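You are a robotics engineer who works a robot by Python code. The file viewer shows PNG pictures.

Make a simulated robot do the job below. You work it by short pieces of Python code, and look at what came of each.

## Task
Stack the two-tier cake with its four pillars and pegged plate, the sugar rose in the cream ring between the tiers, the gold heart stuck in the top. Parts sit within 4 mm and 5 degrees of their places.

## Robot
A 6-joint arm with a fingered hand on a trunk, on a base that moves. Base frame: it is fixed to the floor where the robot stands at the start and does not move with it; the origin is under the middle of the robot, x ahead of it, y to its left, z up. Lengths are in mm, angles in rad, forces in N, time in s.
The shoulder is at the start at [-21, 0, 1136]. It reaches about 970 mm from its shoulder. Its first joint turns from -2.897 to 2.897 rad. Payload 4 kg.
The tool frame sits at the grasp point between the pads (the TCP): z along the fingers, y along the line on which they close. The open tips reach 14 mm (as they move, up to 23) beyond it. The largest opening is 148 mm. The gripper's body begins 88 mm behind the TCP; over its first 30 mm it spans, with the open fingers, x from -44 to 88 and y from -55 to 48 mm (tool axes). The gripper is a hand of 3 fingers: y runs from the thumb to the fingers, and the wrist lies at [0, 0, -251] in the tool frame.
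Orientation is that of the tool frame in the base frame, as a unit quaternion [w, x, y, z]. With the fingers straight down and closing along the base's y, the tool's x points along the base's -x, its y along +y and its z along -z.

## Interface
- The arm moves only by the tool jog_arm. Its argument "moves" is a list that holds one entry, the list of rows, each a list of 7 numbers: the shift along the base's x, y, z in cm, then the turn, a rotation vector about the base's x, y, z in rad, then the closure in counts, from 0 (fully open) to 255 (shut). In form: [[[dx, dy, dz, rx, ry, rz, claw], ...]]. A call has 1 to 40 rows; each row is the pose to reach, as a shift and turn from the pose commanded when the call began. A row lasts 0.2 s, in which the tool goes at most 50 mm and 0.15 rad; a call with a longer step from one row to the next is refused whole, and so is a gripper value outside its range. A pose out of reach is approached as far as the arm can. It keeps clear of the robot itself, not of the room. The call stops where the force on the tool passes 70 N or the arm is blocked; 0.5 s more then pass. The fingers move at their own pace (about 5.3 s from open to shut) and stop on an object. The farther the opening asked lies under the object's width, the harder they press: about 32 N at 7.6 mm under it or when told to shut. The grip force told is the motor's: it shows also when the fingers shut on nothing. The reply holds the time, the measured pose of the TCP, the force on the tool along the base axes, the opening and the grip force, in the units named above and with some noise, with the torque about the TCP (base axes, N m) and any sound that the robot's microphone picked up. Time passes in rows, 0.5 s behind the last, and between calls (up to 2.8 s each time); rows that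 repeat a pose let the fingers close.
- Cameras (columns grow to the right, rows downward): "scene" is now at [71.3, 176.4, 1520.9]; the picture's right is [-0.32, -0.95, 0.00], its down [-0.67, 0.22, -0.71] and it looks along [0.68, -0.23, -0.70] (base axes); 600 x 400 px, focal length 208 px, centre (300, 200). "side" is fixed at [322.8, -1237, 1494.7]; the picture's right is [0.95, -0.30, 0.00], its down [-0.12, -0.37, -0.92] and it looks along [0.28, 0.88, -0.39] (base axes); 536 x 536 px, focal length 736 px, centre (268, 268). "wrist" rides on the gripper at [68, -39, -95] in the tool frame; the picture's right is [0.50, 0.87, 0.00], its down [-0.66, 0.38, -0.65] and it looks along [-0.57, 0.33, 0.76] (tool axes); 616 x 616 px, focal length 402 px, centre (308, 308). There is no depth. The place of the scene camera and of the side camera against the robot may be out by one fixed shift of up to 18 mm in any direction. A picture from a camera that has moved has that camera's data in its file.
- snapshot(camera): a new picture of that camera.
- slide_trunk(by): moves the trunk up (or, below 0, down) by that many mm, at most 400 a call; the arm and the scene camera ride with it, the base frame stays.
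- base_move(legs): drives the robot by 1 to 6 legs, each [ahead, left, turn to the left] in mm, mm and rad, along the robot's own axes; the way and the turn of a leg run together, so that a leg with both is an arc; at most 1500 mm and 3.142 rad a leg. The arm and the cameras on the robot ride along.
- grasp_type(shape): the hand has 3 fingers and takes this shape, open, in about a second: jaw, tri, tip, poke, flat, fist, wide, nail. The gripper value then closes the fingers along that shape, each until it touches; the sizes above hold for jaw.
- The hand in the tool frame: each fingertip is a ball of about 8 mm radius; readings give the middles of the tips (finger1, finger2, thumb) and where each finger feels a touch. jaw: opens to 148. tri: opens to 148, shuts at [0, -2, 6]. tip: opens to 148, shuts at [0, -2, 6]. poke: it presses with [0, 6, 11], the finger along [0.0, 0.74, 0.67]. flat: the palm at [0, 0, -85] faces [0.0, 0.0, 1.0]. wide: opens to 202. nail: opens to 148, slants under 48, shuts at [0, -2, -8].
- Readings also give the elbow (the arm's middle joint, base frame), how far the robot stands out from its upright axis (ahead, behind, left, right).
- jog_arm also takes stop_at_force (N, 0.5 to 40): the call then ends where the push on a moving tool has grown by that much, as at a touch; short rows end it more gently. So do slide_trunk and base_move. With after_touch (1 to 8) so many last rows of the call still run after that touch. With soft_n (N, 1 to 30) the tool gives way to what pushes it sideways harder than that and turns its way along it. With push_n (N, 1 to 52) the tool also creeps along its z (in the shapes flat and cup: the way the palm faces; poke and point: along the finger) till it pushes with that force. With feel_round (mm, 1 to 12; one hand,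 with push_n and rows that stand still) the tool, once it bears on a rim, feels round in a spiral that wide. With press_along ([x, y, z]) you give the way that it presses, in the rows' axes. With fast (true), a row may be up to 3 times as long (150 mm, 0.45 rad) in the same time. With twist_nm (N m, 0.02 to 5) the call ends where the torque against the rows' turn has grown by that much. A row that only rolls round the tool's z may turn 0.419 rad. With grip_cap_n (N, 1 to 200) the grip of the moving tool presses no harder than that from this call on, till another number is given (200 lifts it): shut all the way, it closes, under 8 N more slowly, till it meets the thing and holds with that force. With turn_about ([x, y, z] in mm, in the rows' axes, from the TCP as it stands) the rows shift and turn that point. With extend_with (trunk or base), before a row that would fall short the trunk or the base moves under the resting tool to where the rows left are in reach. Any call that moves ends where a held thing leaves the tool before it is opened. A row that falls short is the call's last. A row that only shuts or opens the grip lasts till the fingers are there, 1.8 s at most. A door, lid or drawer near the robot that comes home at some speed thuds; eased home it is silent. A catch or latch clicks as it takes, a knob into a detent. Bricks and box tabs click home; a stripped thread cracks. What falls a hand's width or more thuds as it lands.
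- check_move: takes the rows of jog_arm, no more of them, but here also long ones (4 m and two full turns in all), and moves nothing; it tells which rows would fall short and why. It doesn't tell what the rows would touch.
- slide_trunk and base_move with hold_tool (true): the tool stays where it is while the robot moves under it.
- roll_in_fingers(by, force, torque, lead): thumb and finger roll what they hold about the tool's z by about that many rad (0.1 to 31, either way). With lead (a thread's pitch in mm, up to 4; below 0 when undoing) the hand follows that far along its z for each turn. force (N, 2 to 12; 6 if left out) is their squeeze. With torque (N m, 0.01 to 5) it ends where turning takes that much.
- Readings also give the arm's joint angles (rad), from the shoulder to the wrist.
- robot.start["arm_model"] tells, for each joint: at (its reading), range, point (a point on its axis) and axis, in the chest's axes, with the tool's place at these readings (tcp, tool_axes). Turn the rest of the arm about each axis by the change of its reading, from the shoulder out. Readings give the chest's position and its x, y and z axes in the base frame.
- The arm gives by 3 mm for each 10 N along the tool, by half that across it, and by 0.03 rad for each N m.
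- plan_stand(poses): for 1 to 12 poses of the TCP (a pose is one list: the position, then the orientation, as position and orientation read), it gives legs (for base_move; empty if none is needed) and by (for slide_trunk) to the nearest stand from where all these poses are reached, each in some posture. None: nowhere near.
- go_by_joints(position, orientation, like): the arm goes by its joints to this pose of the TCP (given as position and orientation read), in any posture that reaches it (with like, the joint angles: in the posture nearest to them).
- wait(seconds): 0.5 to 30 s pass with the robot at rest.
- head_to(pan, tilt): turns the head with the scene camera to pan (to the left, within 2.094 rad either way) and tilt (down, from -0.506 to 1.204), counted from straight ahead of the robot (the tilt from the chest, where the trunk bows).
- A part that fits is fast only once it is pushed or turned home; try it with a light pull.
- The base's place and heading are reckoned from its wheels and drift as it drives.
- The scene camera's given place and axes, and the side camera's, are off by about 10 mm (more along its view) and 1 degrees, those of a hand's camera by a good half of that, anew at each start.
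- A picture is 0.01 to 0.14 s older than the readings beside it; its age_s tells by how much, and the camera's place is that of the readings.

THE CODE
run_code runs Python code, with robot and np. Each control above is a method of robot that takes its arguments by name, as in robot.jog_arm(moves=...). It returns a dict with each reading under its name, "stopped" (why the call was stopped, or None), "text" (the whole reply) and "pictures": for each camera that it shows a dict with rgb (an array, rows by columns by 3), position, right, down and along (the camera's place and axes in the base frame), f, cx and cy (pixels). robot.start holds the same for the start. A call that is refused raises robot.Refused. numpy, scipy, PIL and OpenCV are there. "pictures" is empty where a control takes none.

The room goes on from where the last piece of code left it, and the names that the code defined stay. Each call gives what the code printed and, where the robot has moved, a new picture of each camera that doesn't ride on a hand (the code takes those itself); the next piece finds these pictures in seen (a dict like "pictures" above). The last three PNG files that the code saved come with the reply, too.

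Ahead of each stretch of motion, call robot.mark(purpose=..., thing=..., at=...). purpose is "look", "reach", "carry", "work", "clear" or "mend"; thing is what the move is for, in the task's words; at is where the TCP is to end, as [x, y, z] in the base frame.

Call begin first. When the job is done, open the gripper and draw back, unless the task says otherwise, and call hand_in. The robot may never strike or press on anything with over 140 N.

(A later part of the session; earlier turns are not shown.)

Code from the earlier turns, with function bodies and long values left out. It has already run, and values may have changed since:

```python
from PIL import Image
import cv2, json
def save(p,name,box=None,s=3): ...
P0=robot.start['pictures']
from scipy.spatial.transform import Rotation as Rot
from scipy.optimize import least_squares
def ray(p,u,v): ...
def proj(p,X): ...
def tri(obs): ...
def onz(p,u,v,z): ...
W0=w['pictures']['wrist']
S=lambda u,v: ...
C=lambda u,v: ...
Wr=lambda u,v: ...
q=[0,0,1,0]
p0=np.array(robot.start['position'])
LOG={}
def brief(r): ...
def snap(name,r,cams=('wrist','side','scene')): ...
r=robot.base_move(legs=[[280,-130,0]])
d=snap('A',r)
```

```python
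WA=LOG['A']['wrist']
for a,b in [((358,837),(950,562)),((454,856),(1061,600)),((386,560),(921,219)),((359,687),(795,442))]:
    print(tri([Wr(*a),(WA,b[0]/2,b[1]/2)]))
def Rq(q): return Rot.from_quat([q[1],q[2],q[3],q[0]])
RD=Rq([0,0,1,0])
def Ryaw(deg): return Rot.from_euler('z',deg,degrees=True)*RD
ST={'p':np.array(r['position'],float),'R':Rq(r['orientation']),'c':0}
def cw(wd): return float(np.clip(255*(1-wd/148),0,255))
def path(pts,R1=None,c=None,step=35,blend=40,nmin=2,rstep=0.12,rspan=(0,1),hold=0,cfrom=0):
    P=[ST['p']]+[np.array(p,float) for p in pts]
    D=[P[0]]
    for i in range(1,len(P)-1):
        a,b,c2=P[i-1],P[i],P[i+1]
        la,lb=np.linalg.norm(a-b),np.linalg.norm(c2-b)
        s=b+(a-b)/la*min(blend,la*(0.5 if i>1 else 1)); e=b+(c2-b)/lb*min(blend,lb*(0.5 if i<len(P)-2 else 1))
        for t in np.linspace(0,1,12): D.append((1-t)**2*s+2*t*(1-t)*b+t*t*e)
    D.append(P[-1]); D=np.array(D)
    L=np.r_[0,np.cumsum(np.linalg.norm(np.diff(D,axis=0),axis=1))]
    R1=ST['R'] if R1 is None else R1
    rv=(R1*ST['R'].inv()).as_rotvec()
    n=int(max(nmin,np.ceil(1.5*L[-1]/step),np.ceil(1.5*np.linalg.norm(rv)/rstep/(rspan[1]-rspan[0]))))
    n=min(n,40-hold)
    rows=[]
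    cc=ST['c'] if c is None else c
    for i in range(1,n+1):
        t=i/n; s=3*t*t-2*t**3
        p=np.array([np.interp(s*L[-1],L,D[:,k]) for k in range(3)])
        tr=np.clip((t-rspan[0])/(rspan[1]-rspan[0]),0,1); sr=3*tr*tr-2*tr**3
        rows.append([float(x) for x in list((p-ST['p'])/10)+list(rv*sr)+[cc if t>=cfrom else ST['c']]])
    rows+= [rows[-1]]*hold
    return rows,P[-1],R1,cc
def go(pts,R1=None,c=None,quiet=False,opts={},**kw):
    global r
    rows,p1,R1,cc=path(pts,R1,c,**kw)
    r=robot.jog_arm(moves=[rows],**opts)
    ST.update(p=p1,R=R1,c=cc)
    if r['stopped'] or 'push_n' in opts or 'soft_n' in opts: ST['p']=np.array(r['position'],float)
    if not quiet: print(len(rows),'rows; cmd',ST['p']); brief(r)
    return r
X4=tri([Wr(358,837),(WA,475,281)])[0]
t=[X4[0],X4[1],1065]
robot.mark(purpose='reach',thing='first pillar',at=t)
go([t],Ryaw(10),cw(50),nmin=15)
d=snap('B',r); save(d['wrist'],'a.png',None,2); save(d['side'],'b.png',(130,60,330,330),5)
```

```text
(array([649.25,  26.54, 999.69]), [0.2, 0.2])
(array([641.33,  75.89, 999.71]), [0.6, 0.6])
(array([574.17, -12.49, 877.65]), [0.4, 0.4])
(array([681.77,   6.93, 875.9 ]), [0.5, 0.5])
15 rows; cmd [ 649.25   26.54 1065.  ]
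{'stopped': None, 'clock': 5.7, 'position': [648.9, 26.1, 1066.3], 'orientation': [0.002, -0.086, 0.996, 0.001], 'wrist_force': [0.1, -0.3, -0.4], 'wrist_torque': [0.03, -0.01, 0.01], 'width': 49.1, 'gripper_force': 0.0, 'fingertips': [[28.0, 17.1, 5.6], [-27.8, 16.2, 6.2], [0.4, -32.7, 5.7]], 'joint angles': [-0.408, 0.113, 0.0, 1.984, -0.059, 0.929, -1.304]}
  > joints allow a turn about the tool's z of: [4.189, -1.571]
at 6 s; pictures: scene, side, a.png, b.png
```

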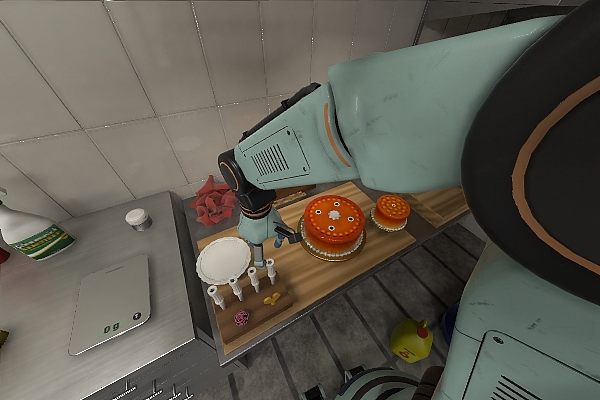

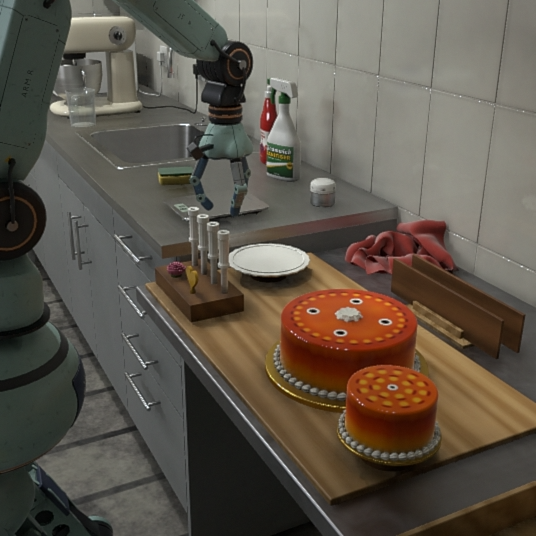

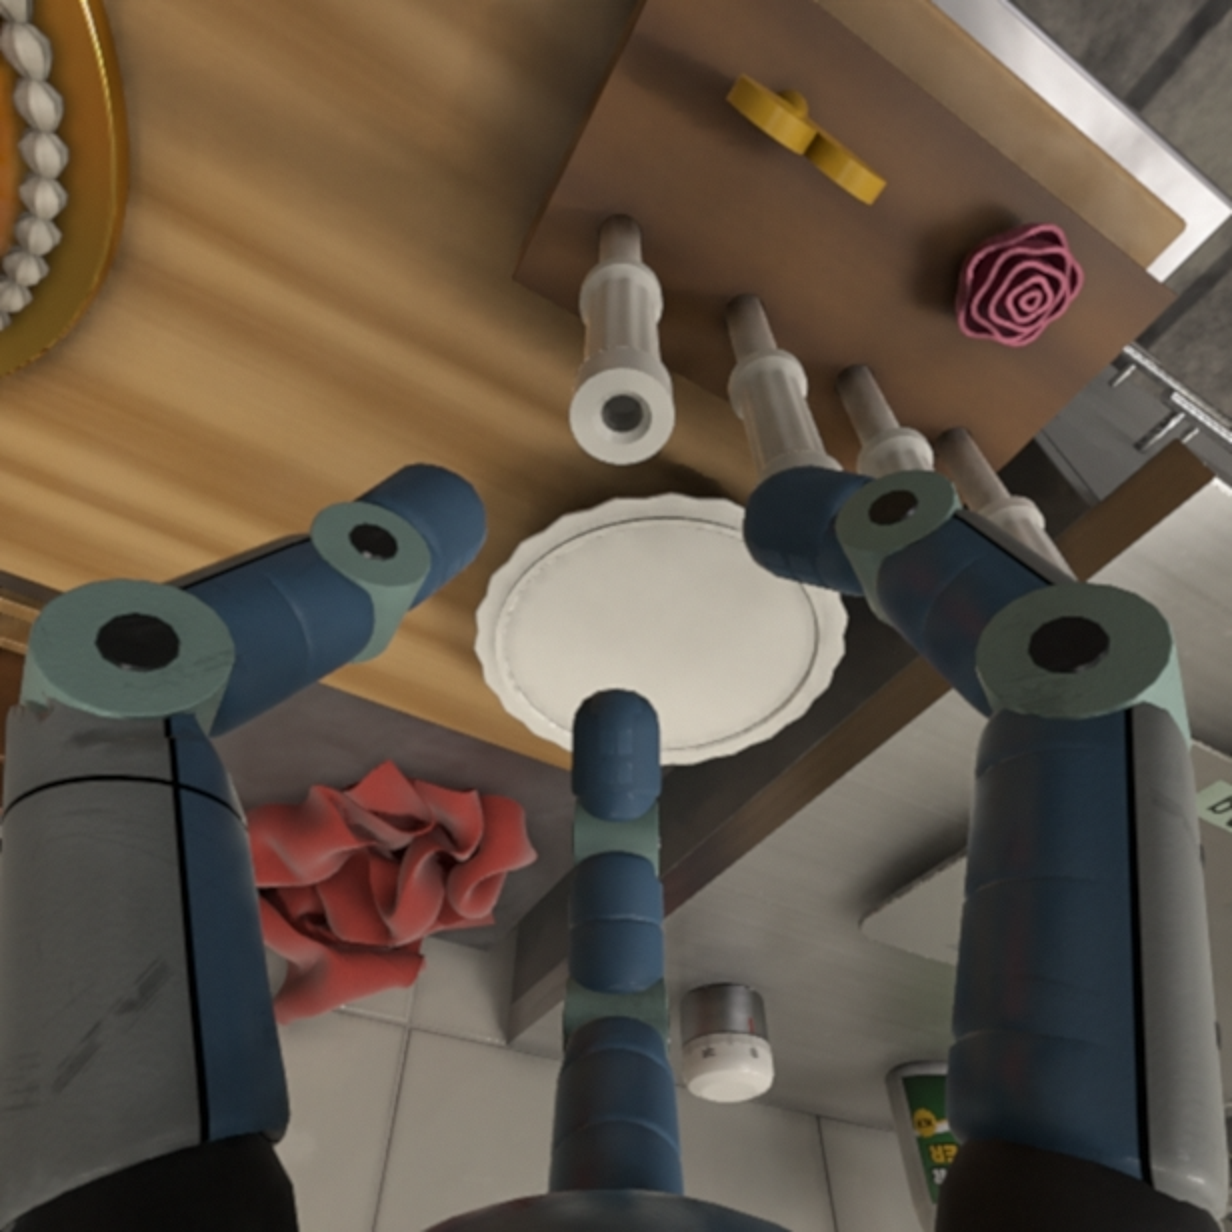

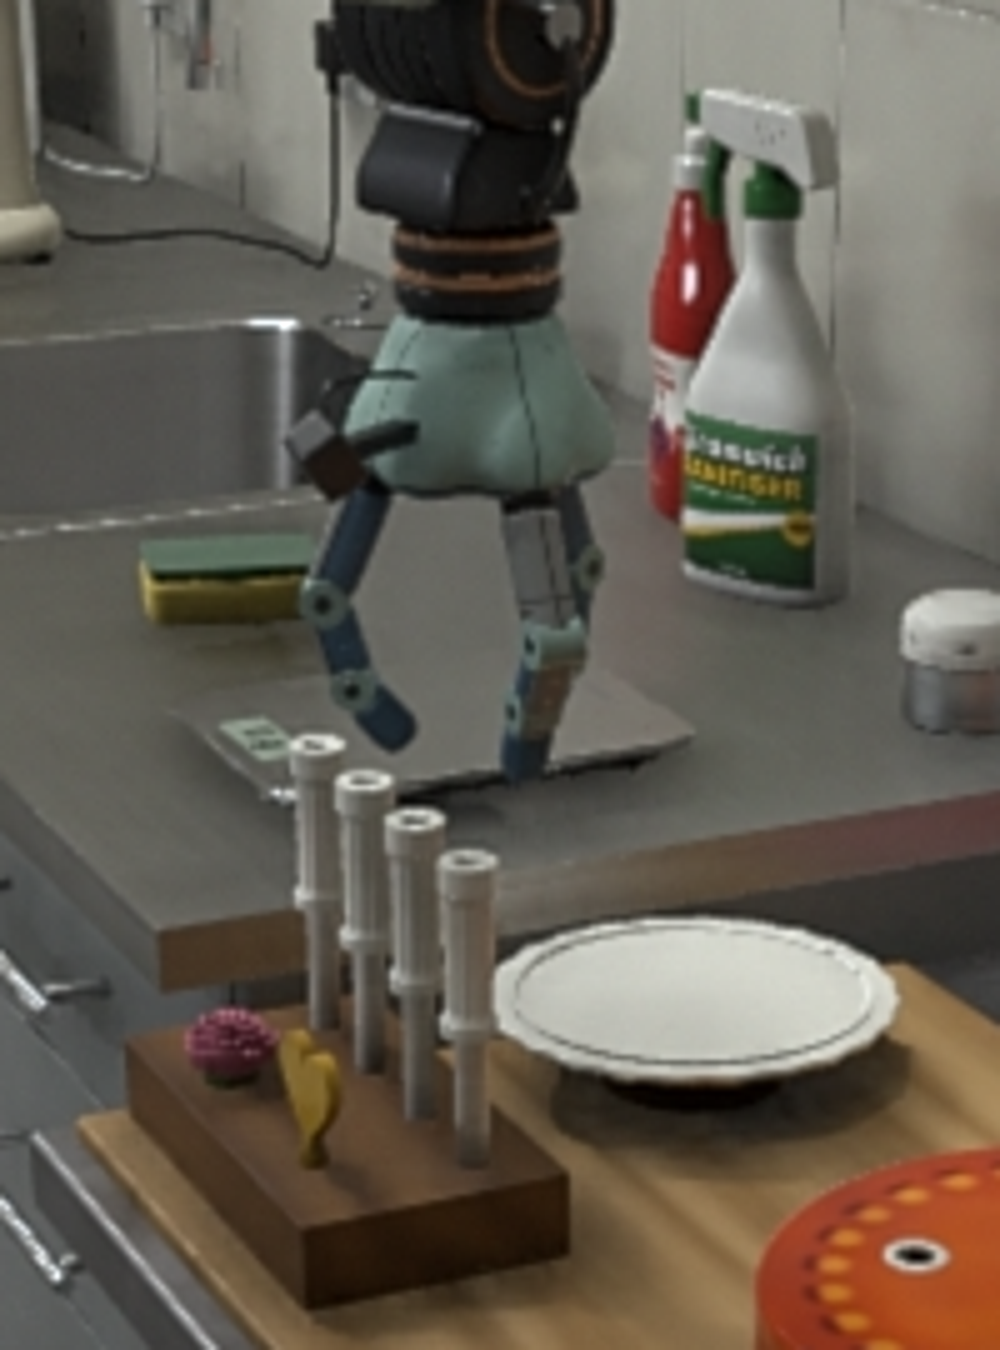

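```python
for i in range(4):
    s=robot.snapshot(camera='wrist'); p=s['pictures']['wrist']; print(list(s.keys()),p['position'],np.round(p['along'],4).tolist(),np.round(p['right'],4).tolist())
def tool_of(r): return np.array(r['position'],float),Rq(r['orientation'])
LOG['0']={'r':robot.start,'wrist':W0,'side':P0['side'],'scene':P0['scene']}
for k in '0AB':
    p,R=tool_of(LOG[k]['r']); c=LOG[k]['wrist']
    print(k,R.inv().apply(c['position']-p),np.round(R.inv().apply(c['along']),4).tolist(),np.round(R.inv().apply(c['right']),4).tolist(), LOG[k]['side']['position'],LOG[k]['scene']['position'])
def draw(p,name,curves=(),pts=(),box=None,s=2,img=None):
    im=Image.fromarray(p['rgb'] if img is None else img); box=box or (0,0,im.width,im.height)
    im=im.crop(box); a=np.array(im.resize((int(im.width*s),int(im.height*s)),Image.BICUBIC))
    for c in curves:
        uv=(proj(p,c)-box[:2])*s-0.5
        cv2.polylines(a,[np.round(uv*16).astype(np.int32)],False,(0,255,0),1,cv2.LINE_AA,4)
    for X in pts:
        uv=(proj(p,X)-box[:2])*s-0.5
        cv2.drawMarker(a,(int(round(uv[0])),int(round(uv[1]))),(0,255,255),cv2.MARKER_CROSS,10,1)
    if name: Image.fromarray(a).save(name)
    return a
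def circ(c,rad,n=(0,0,1),N=49):
    n=np.array(n,float);n/=np.linalg.norm(n);a=np.cross(n,[0.0,1,0.001]);a/=np.linalg.norm(a);b=np.cross(n,a);t=np.linspace(0,2*np.pi,N)
    return np.array(c)+rad*(np.outer(np.cos(t),a)+np.outer(np.sin(t),b))
def tips(r):
    p,R=tool_of(r);return p+R.apply(r['fingertips'])
d=LOG['B']
draw(d['wrist'],'a.png',[circ(x,8,x-d['wrist']['position']) for x in tips(d['r'])],box=(150,80,460,420),s=4)
ims=[]
for k in '0AB':
    d=LOG[k];u,v=proj(d['side'],d['r']['position']).astype(int)
    ims.append(draw(d['side'],None,[circ(x,8,x-d['side']['position']) for x in tips(d['r'])],box=(u-60,v-30,u+60,v+40),s=7))
Image.fromarray(np.vstack(ims)).save('b.png')
```

```text
['stopped', 'text', 'taken', 'pictures'] [ 588.4  -23.9 1158.8] [0.5034, 0.421, -0.7546] [-0.642, 0.7667, -0.0005]
['stopped', 'text', 'taken', 'pictures'] [ 588.4  -23.9 1158.8] [0.5034, 0.421, -0.7546] [-0.642, 0.7667, -0.0005]
['stopped', 'text', 'taken', 'pictures'] [ 588.4  -23.9 1158.8] [0.5034, 0.421, -0.7546] [-0.642, 0.7667, -0.0005]
['stopped', 'text', 'taken', 'pictures'] [ 588.4  -23.9 1158.8] [0.5034, 0.421, -0.7546] [-0.642, 0.7667, -0.0005]
0 [ 68.1 -40.4 -94.6] [-0.566, 0.3259, 0.7572] [0.4994, 0.8663, 0.0004] [  322.8 -1237.   1494.7] [  71.3  176.4 1520.9]
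A [ 67.94 -39.47 -93.3 ] [-0.5662, 0.3272, 0.7566] [0.5001, 0.866, -0.0002] [  322.8 -1237.   1494.7] [ 351.2   45.3 1520.9]
B [ 67.79 -38.74 -92.85] [-0.565, 0.3272, 0.7575] [0.5011, 0.8654, -0.0002] [  322.8 -1237.   1494.7] [ 350.7   45.5 1520.9]
at 6 s; pictures: a.png, b.png
```

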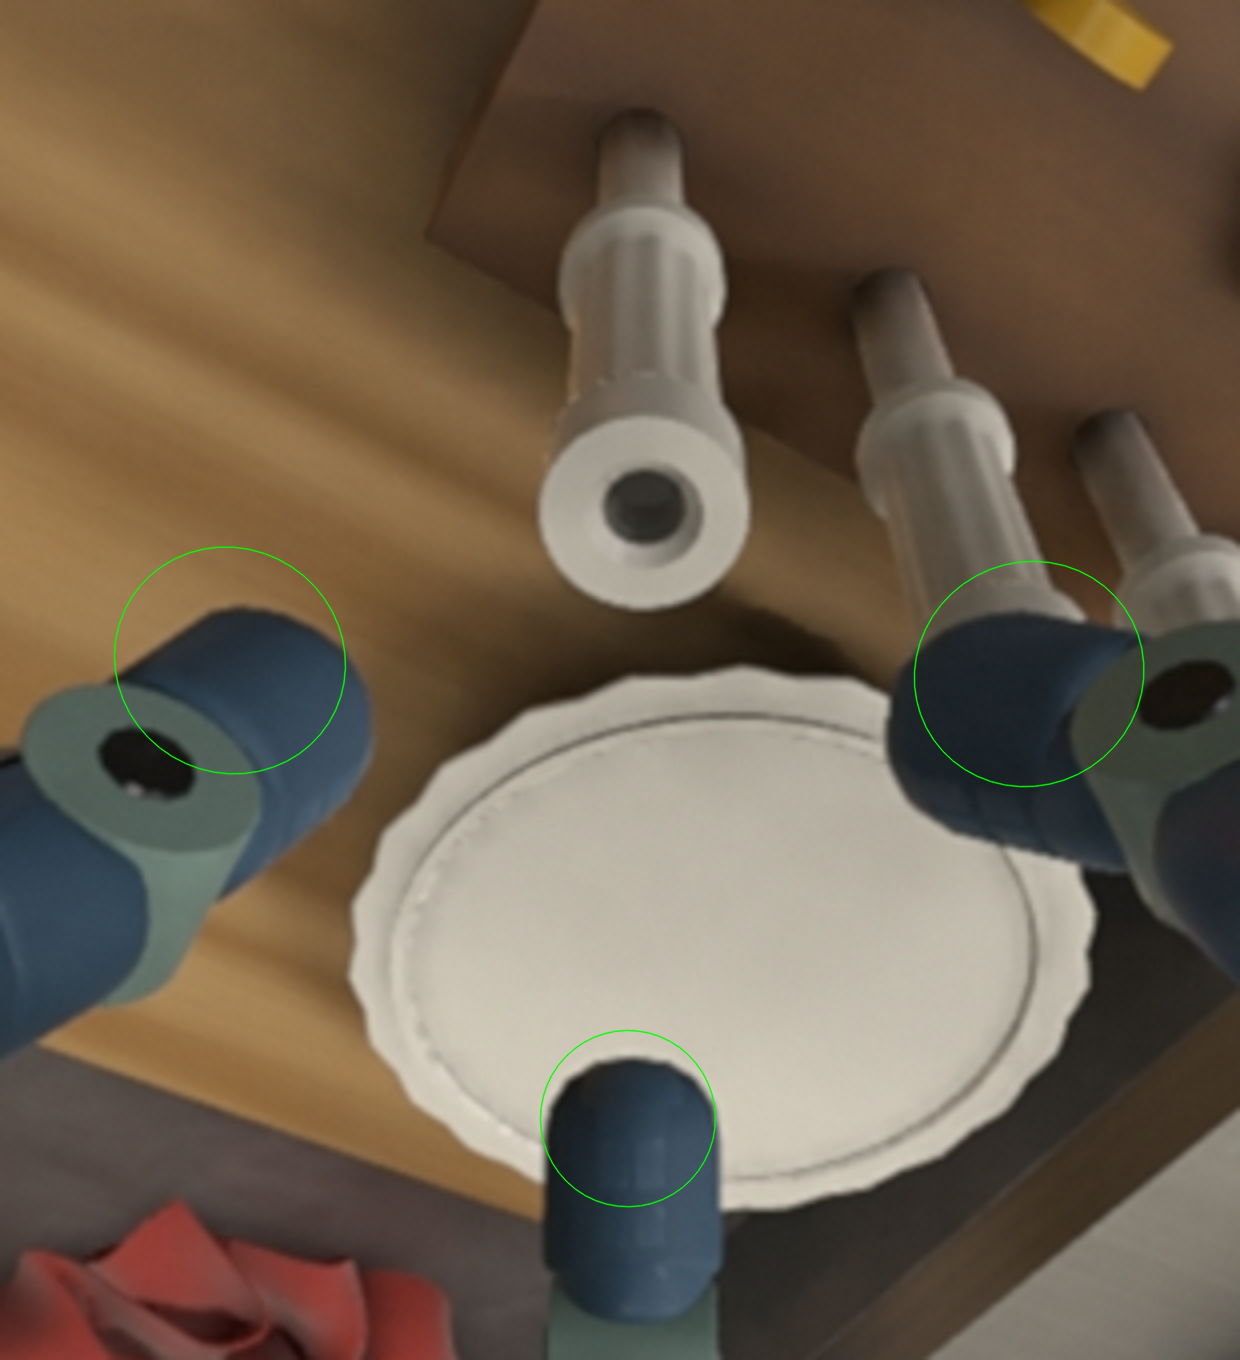

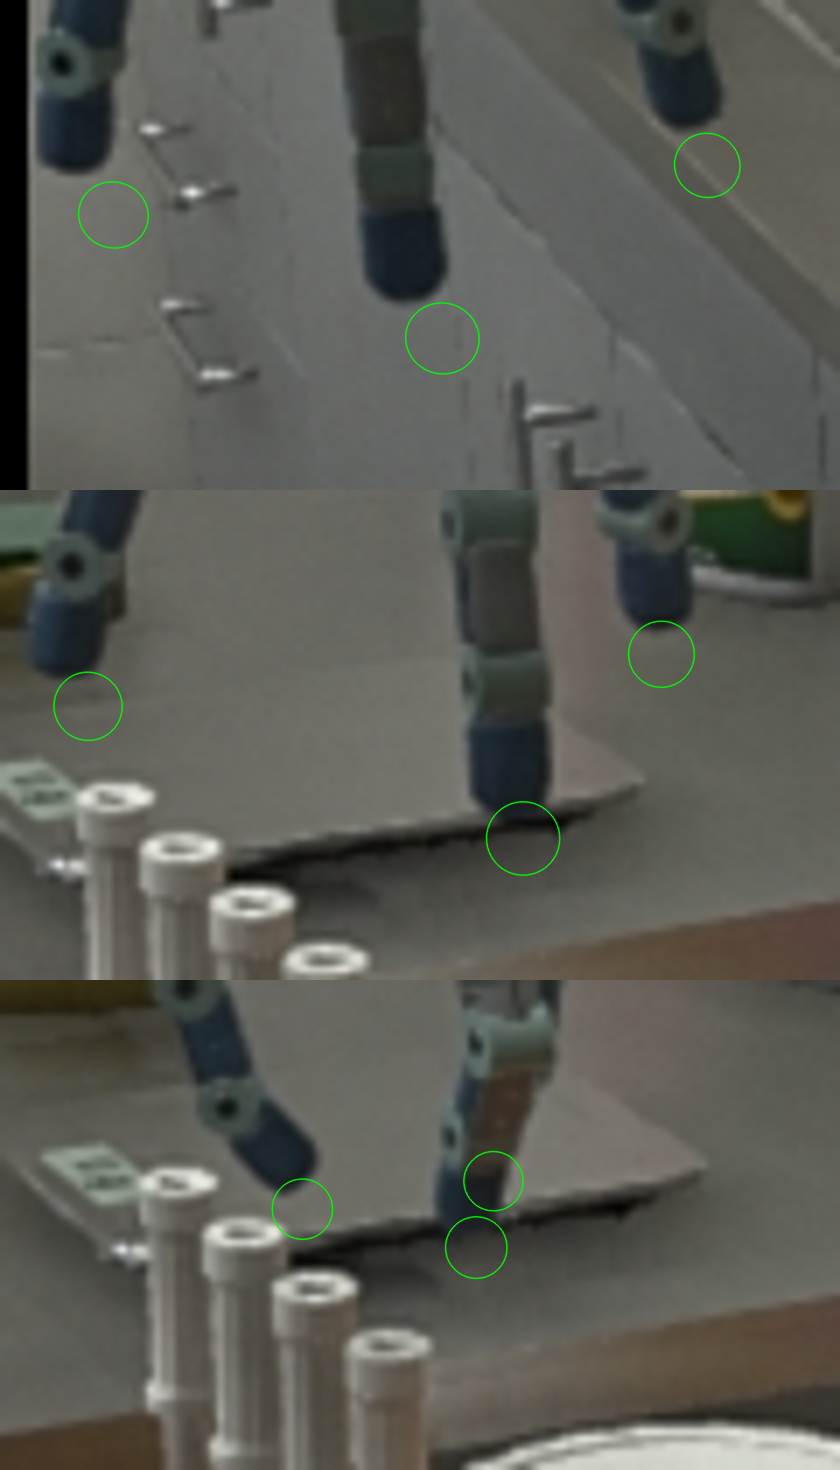

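```python
OBS=[]  # (view, cam, name, u, v, sigma)
def add(view,cam,dct,s=1,o=(0,0),sig=0.6):
    for n,(u,v) in dct.items(): OBS.append((view,cam,n,o[0]+u/s,o[1]+v/s,sig))
add('0','wrist',dict(p4=(358,837),p3=(454,856),p2=(546,874),bn=(386,560),b2=(359,687),b3=(711,648)),2)
add('0','wrist',dict(bc=(733,592),cw=(513,1072),t1=(440,1068),cf=(772,735)),2,sig=1.2)
add('A','wrist',dict(p4=(950,562),p3=(1061,600),bn=(921,219),b2=(795,442),h1=(275,551),h2=(292,390)),2)
add('A','wrist',dict(h3=(55,312),bf=(857,783),cw=(761,1005),t1=(680,996)),2,sig=1.2)
add('B','wrist',dict(p4=(622,416.5),b2=(514,278),b3=(1177,293)),2)
add('B','wrist',dict(bc=(1187,225),cw=(509,1043),t1=(410,1029)),2,sig=1.2)
add('B','wrist',{'#2':(257,722),'#0':(1002,725),'#1':(632,1144)},4,(150,80),sig=3)
add('A','wrist',{'#2':(103,385),'#0':(1127,388),'#1':(615,864)},2,sig=4)
add('B','side',dict(p1=(254,116),p2=(292,145),p3=(332,176),p4=(374,209),bn=(245,503),b2=(455,459),b3=(101,350),sm=(1050,828),h1=(905,485),h2=(733,523),h3=(842,611),h4=(1021,567)),4,(130,180),sig=0.4)
add('B','side',dict(bc=(63,415),bf=(722,291),cw=(1069,107),cf=(127,265)),4,(130,180),sig=1)
add('A','side',{'#0':(64,642-490),'#2':(511,783-490),'#1':(657,597-490)},7,proj(LOG['A']['side'],LOG['A']['r']['position']).astype(int)-[60,30],sig=0.8)
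add('B','side',{'#0':(286,1161-980),'#2':(467,1203-980)},7,proj(LOG['B']['side'],LOG['B']['r']['position']).astype(int)-[60,30],sig=0.8)
add('0','side',{'#0':(74,140),'#2':(406,265),'#1':(686,95)},7,proj(LOG['0']['side'],LOG['0']['r']['position']).astype(int)-[60,30],sig=0.8)
add('0','scene',dict(p1=(226,421),p2=(307,392),p3=(385,363),p4=(460,337),bn=(552,540),b2=(478,437),b3=(268,662),sm=(1019,174),bc=(272,724),bf=(96,345),h1=(665,200)),6,(210,130),sig=0.6)
add('A','scene',dict(p1=(248,762),p2=(329,722),p3=(407,685),p4=(480,651),bn=(570,806),h1=(674,447),h3=(803,475),sm=(975,421),bc=(300,1016),bf=(188,568)),4,(150,100),sig=0.5)
def Rc(p): return Rot.from_matrix(np.stack([p['right'],p['down'],p['along']],1))
def corr(p,x,odo=None):
    R=Rc(p); pos=p['position']+R.apply(x[:3]); R=R*Rot.from_rotvec(x[3:6]/1000)
    if odo is not None:
        Z=Rot.from_rotvec([0,0,odo[2]/1000]); pos=Z.apply(pos)+[odo[0],odo[1],0]; R=Z*R
    M=R.as_matrix(); q=dict(p); q.update(position=pos,right=M[:,0],down=M[:,1],along=M[:,2],f=p['f']*(1+x[6]/1000)); return q
CAL={}
CAMT=np.array([68,-39.3,-94.6]); CAMR=Rc(dict(right=[0.5,0.866,0],down=[-0.6557,0.3786,-0.6533],along=[-0.5658,0.3266,0.7571]))
def tcp(d):
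    R=Rc(d['wrist'])*CAMR.inv(); return d['wrist']['position']-R.apply(CAMT),R
def BA(fs=1,show=True):
    global PT
    names=sorted({o[2] for o in OBS if o[2][0]!='#'}); names=[n for n in names if sum(o[2]==n for o in OBS)>1]
    X0=[tri([(LOG[o[0]][o[1]],o[3],o[4]) for o in OBS if o[2]==n])[0] for n in names]
    use=[o for o in OBS if o[2] in names or o[2][0]=='#']
    ci={'wrist':0,'side':7,'scene':14}
    T={v:(lambda p,R:p+R.apply(LOG[v]['r']['fingertips']))(*tcp(LOG[v])) for v in {o[0] for o in use}}
    def f(x):
        cams={};res=[]
        for v,c,n,u,vv,s in use:
            if (v,c) not in cams: cams[v,c]=corr(LOG[v][c],x[ci[c]:ci[c]+7],x[21:24] if v=='0' and c!='side' else None)
            if n[0]=='#':
                X=T[v][int(n[1])]
                if v=='0': X=Rot.from_rotvec([0,0,x[23]/1000]).apply(X)+[x[21],x[22],0]
            else: i=names.index(n); X=x[24+3*i:27+3*i]
            res+=list((proj(cams[v,c],X)-[u,vv])/s)
        pr=np.array([4,4,8,8,8,8,fs, 15,15,25,15,15,15,fs, 15,15,25,15,15,15,fs, 4,4,6])
        return np.r_[res,x[:24]/pr]
    s=least_squares(f,np.r_[np.zeros(24),np.ravel(X0)],loss='soft_l1',f_scale=2)
    sd=np.sqrt(np.diag(np.linalg.inv(s.jac.T@s.jac)))
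    for c,i in ci.items(): CAL[c]=s.x[i:i+7]; print(c,s.x[i:i+7],sd[i:i+7])
    print('odo',s.x[21:24],'cost',s.cost,len(use))
    PT={n:s.x[24+3*i:27+3*i] for i,n in enumerate(names)}
    if show:
        for i,n in enumerate(names): print(n,PT[n],sd[24+3*i:27+3*i])
    for i,o in enumerate(use):
        e=s.fun[2*i:2*i+2]
        if np.abs(e).max()>2: print('  big',o[:3],e*o[5])
BA(20,False);BA(1)
```

```text
wrist [ -0.4   -5.88 -10.55 -14.11   5.36   2.    -1.76] [0.69 0.68 1.31 3.11 3.34 2.71 6.17]
side [ 5.97  7.14 22.7  -3.97 -2.35 -9.13  0.58] [ 3.9   4.14 16.15  3.49  3.11  2.76 12.4 ]
scene [ 3.79 -4.72  7.26 -9.05 11.92  5.37 -2.6 ] [ 4.    3.11  6.52  4.11  6.23  3.45 10.26]
odo [ 0.93 -0.73 -0.16] cost 16.99681316595297 76
wrist [ -0.44  -5.92 -10.84 -14.39   5.74   1.71  -0.05] [0.66 0.65 0.92 2.79 2.85 2.4  0.99]
side [ 6.05  6.91 23.81 -4.11 -2.4  -9.29  0.01] [3.61 3.95 6.51 3.34 2.91 2.64 1.  ]
scene [ 3.95 -4.48  6.23 -8.83 11.39  5.29 -0.03] [3.95 3.04 2.46 4.05 5.86 3.37 1.  ]
odo [ 1.03 -0.92 -0.16] cost 17.07615577118633 76
b2 [674.01   4.53 886.2 ] [0.85 0.85 1.55]
b3 [533.04 179.28 887.97] [0.68 1.23 1.81]
bc [513.25 186.38 851.15] [0.88 1.53 2.34]
bf [902.5  254.66 851.2 ] [3.15 3.12 3.4 ]
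bn [567.57 -15.04 886.41] [0.75 0.93 1.55]
cf [559.45 241.79 909.86] [2.39 3.41 3.25]
cw [1165.72  347.96  908.74] [5.75 4.75 3.38]
h1 [ 814.58 -196.28  945.44] [1.57 1.23 1.44]
h2 [ 732.04 -210.36  945.78] [1.19 1.09 1.37]
h3 [ 745.44 -293.53  945.29] [1.36 1.44 1.38]
p1 [ 615.44  170.07 1009.91] [1.09 1.68 1.58]
p2 [ 624.06  121.   1009.96] [1.01 1.23 1.36]
p3 [ 632.6    71.41 1009.78] [0.79 1.04 1.24]
p4 [ 640.65   22.21 1009.44] [0.63 0.72 1.15]
sm [ 745.32 -471.92  955.09] [1.9  2.52 1.93]
t1 [1190.15  270.87  908.92] [11.88  6.38  5.49]
at 6 s; pictures: none, as the robot has not moved
```

```python
def cam(k,c='wrist'): return corr(LOG[k][c],CAL[c])
t=[*PT['p4'][:2],985]
robot.mark(purpose='reach',thing='first pillar',at=t)
go([[*t[:2],1035],t],c=cw(38),step=20,blend=20,opts=dict())
d=snap('C',r); print(tcp(d)[0],(tcp(d)[1]*ST['R'].inv()).as_rotvec(degrees=True))
c=cam('C')
a=draw(c,'a.png',[circ(PT[k],11) for k in ('p1','p2','p3','p4')]+[circ(PT['p4']-[0,0,68],11),circ(PT['p4']-[0,0,123],6)]+[circ(x,8,x-c['position']) for x in tips(r)],[PT[k] for k in ('b2','b3','bf','cw','t1')])
draw(cam('C','side'),'b.png',box=(150,150,300,330),s=6);
```

```text
7 rows; cmd [640.65  22.21 985.  ]
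{'stopped': None, 'clock': 7.4, 'position': [641.7, 23.3, 984.7], 'orientation': [0.002, -0.085, 0.996, 0.001], 'wrist_force': [0.1, -0.4, -0.2], 'wrist_torque': [-0.01, -0.01, -0.02], 'width': 37.3, 'gripper_force': 0.0, 'fingertips': [[22.9, 13.0, 6.4], [-23.0, 13.3, 6.6], [-0.4, -27.0, 6.1]], 'joint angles': [-0.396, 0.229, 0.0, 2.103, -0.072, 0.696, -1.297]}
  > joints allow a turn about the tool's z of: [4.189, -1.571]
[641.82  23.39 984.45] [ 0.1  -0.25 -0.08]
at 7 s; pictures: scene, side, a.png, b.png
```

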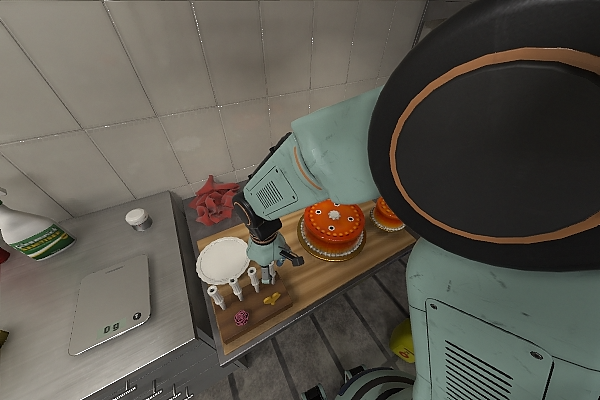

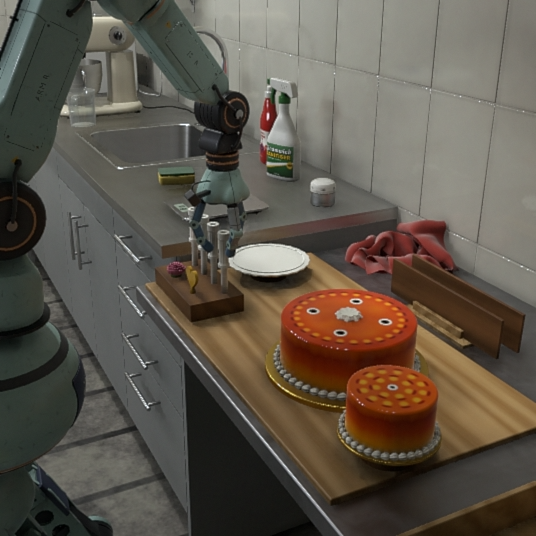

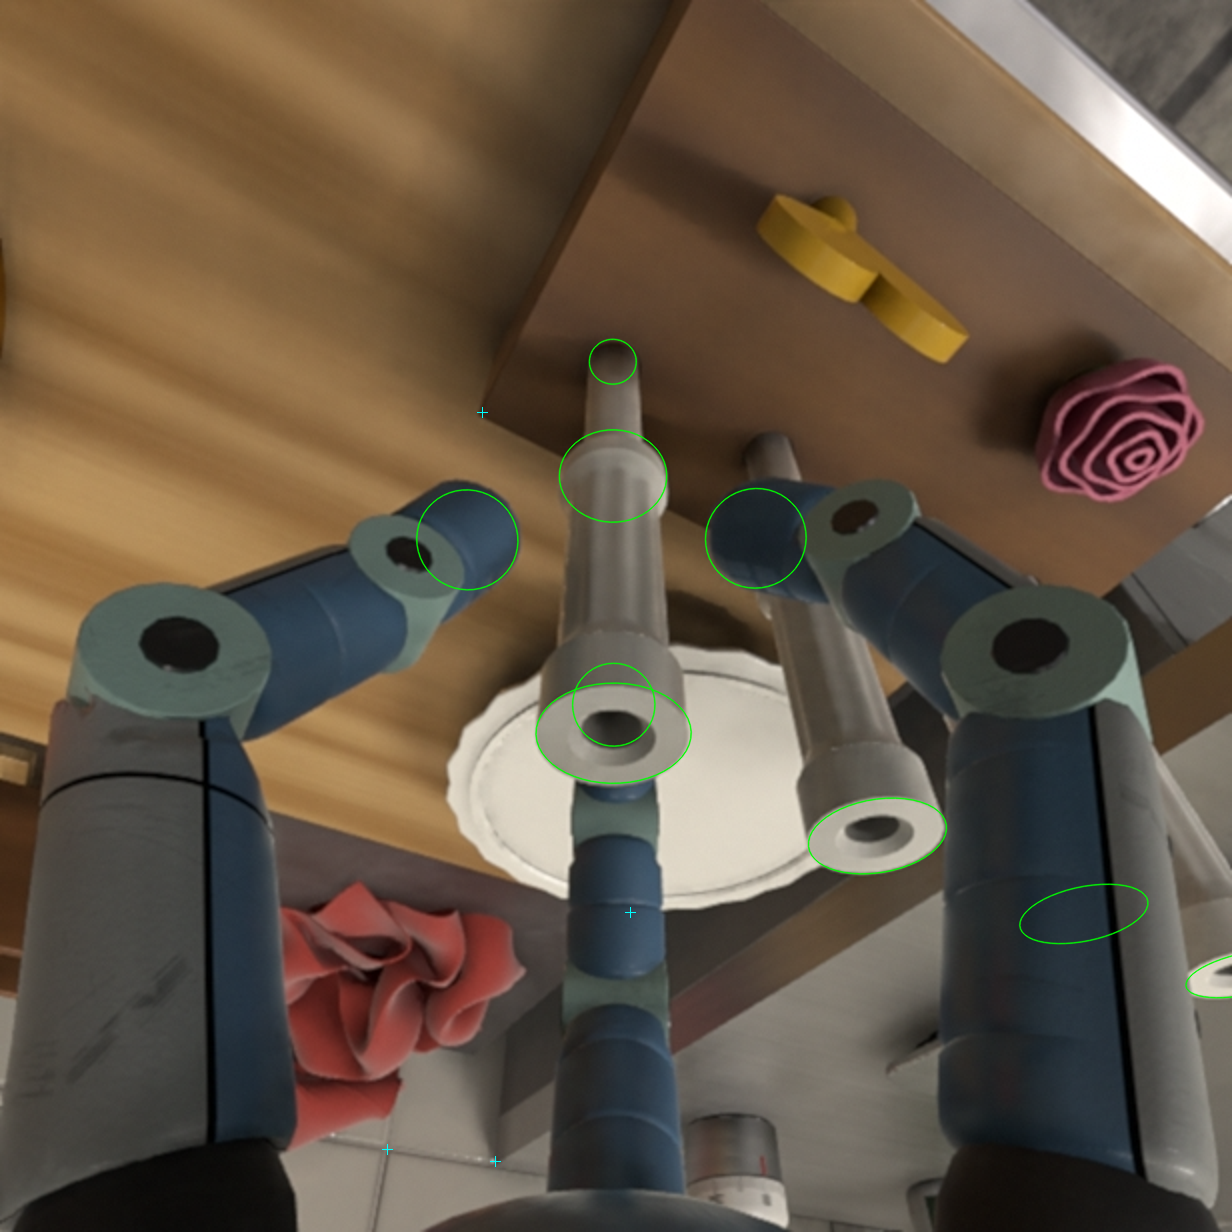

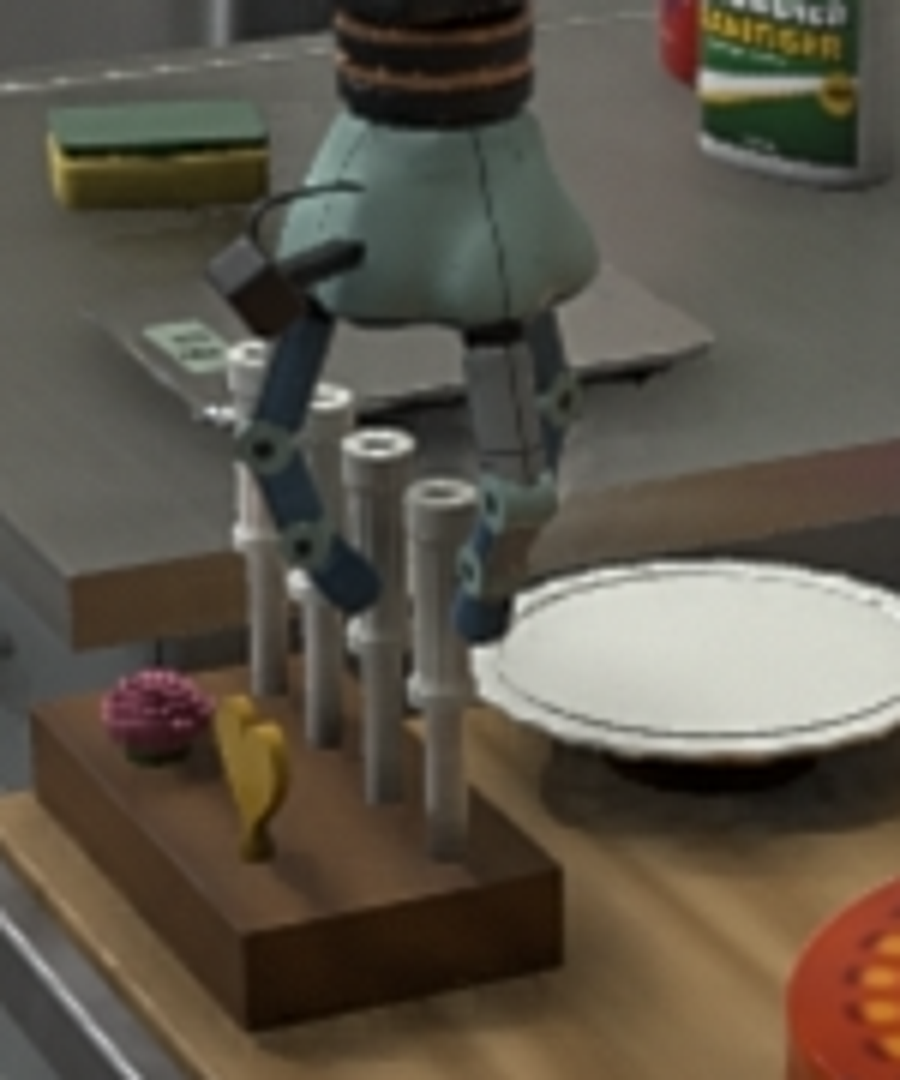

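```python
add('C','wrist',dict(p4=(613,733),p3=(877,836),b2=(479,416)),2)
add('C','wrist',dict(cw=(497,1162),t1=(388,1148)),2,sig=1.2)
t=ST['p']+[-1,-1,0]
robot.mark(purpose='reach',thing='first pillar',at=list(t))
go([t],c=255,nmin=2,hold=1,opts=dict(grip_cap_n=20))
d=snap('D',r); print(tcp(d)[0],(tcp(d)[1]*ST['R'].inv()).as_rotvec(degrees=True))
c=cam('D')
a=draw(c,'a.png',[circ(PT[k],11) for k in ('p3','p4')]+[circ(PT['p4']-[0,0,68],11),circ(PT['p4']-[0,0,123],6)],box=(150,130,480,450),s=3)
```

```text
3 rows; cmd [639.65  21.21 985.  ]
{'stopped': None, 'clock': 9.5, 'position': [640.0, 21.6, 984.8], 'orientation': [0.002, -0.085, 0.996, 0.001], 'wrist_force': [-0.4, -0.5, -0.3], 'wrist_torque': [0.02, 0.04, -0.03], 'width': 15.4, 'gripper_force': 13.9, 'fingertips': [[12.3, 6.6, 5.2], [-10.5, 5.8, 5.2], [0.0, -14.5, 5.6]], 'joint angles': [-0.394, 0.223, 0.0, 2.11, -0.072, 0.693, -1.299]}
  > touch: [[9.1, 3.7, 4.7], [-7.2, 2.7, 4.9], [0.5, -10.3, 4.6]]
  > joints allow a turn about the tool's z of: [4.189, -1.571]
[640.53  21.72 984.39] [ 0.2  -0.29 -0.12]
at 10 s; pictures: scene, side, a.png
```

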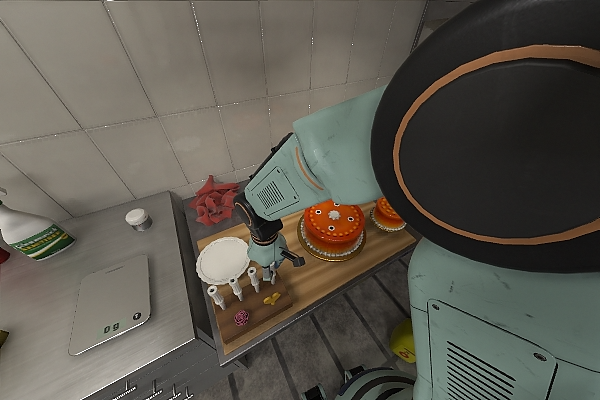

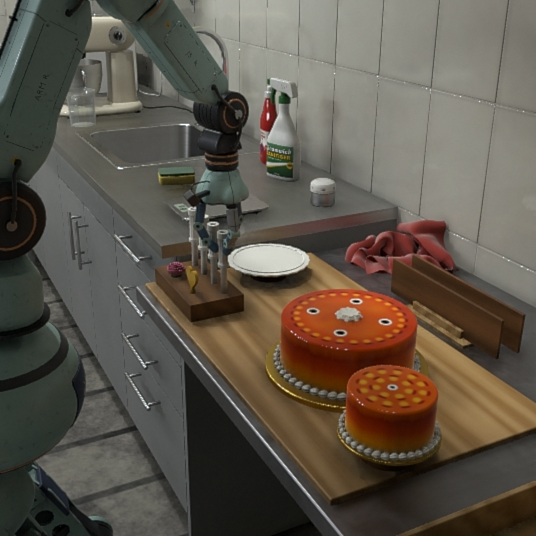

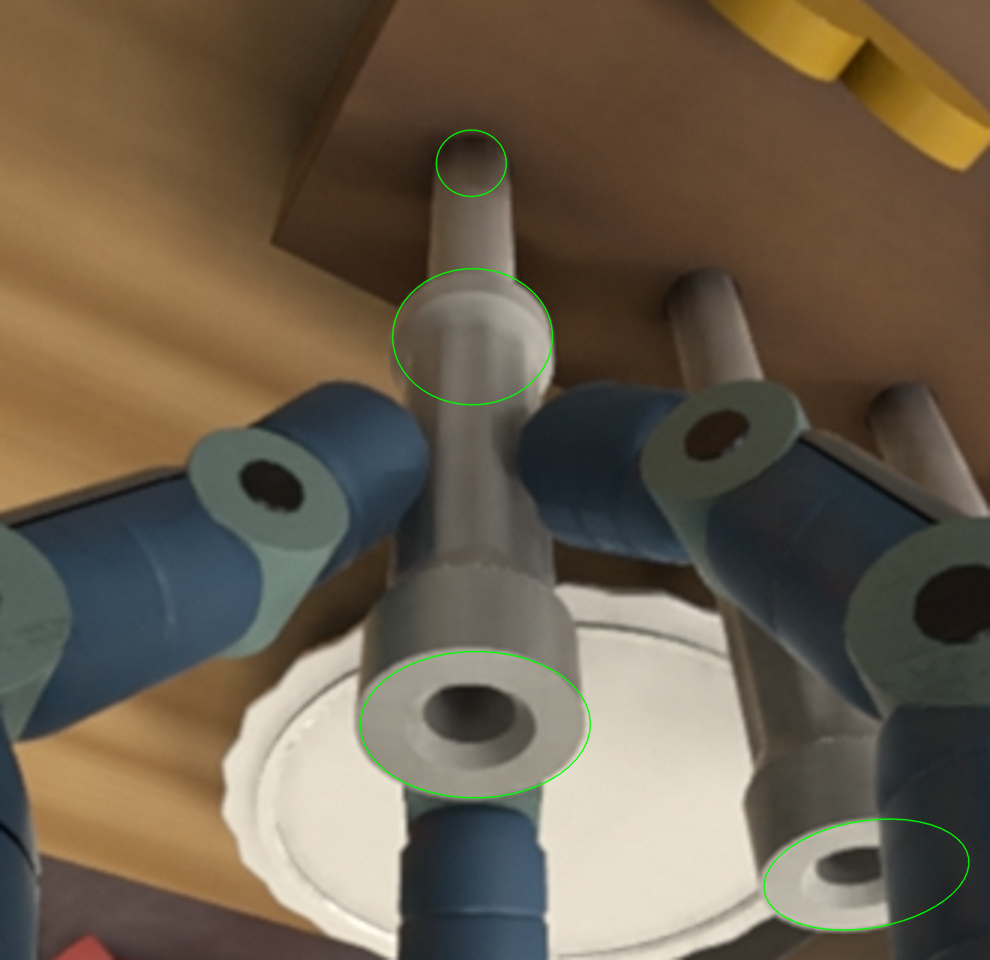

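```python
BA(1,False)
H4=PT['h1']+PT['h3']-PT['h2']; print(H4, onz(cam('B','side'),130+1021/4,180+567/4,945.5))
t=[H4[0],H4[1],1100]
robot.mark(purpose='carry',thing='first pillar',at=[H4[0],H4[1],991])
p=ST['p']
go([[p[0],p[1],1115],[H4[0],H4[1],1115],t],step=32,blend=60)
d=snap('E',r); print(tcp(d)[0],(tcp(d)[1]*ST['R'].inv()).as_rotvec(degrees=True))
def pil(d,dz=25):
    p,R=tcp(d); ax=R.apply([0,0,1])
    return [circ(p+ax*(h-dz),rad,ax) for h,rad in ((0,11),(68,11),(123,6),(150,6))]
HS=[PT['h1'],PT['h2'],PT['h3'],H4]
a=draw(cam('E'),'a.png',pil(d)+[circ(h,10.5) for h in HS])
draw(cam('E','side'),'b.png',pil(d)+[circ(h,10.5) for h in HS],box=(280,200,450,360),s=7);
```

```text
wrist [ -0.24  -5.79 -11.06 -13.86   4.62   1.53   0.05] [0.5  0.51 0.88 1.78 1.56 2.25 0.98]
side [ 5.78  6.49 22.67 -4.53 -2.1  -9.63  0.01] [3.47 3.4  5.45 2.66 2.74 2.49 1.  ]
scene [ 3.32 -4.13  5.66 -8.18 12.45  5.09 -0.02] [3.69 3.04 2.24 4.02 5.37 3.22 1.  ]
odo [ 0.74 -1.    0.41] cost 22.479145429914272 81
  big ('C', 'wrist', 'b2') [ 0.89 -1.26]
[ 828.1  -279.89  945.03] [ 828.34 -279.8   945.5 ]
22 rows; cmd [ 828.1  -279.89 1100.  ]
{'stopped': None, 'clock': 14.2, 'position': [829.6, -280.1, 1100.1], 'orientation': [-0.002, -0.086, 0.996, 0.001], 'wrist_force': [-0.2, -0.8, -0.7], 'wrist_torque': [0.01, 0.02, 0.03], 'width': 15.2, 'gripper_force': 14.5, 'fingertips': [[12.6, 7.3, 5.5], [-10.5, 5.8, 5.2], [0.0, -14.5, 5.6]], 'joint angles': [0.265, 0.508, 0.0, 1.248, 0.033, 1.274, -2.021]}
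  > touch: [[8.8, 3.0, 4.9], [-7.3, 3.1, 5.3], [0.8, -9.8, 4.5]]
  > joints allow a turn about the tool's z of: [4.887, -0.873]
[ 828.67 -279.03 1099.81] [ 0.14  0.2  -0.08]
at 14 s; pictures: scene, side, a.png, b.png
```

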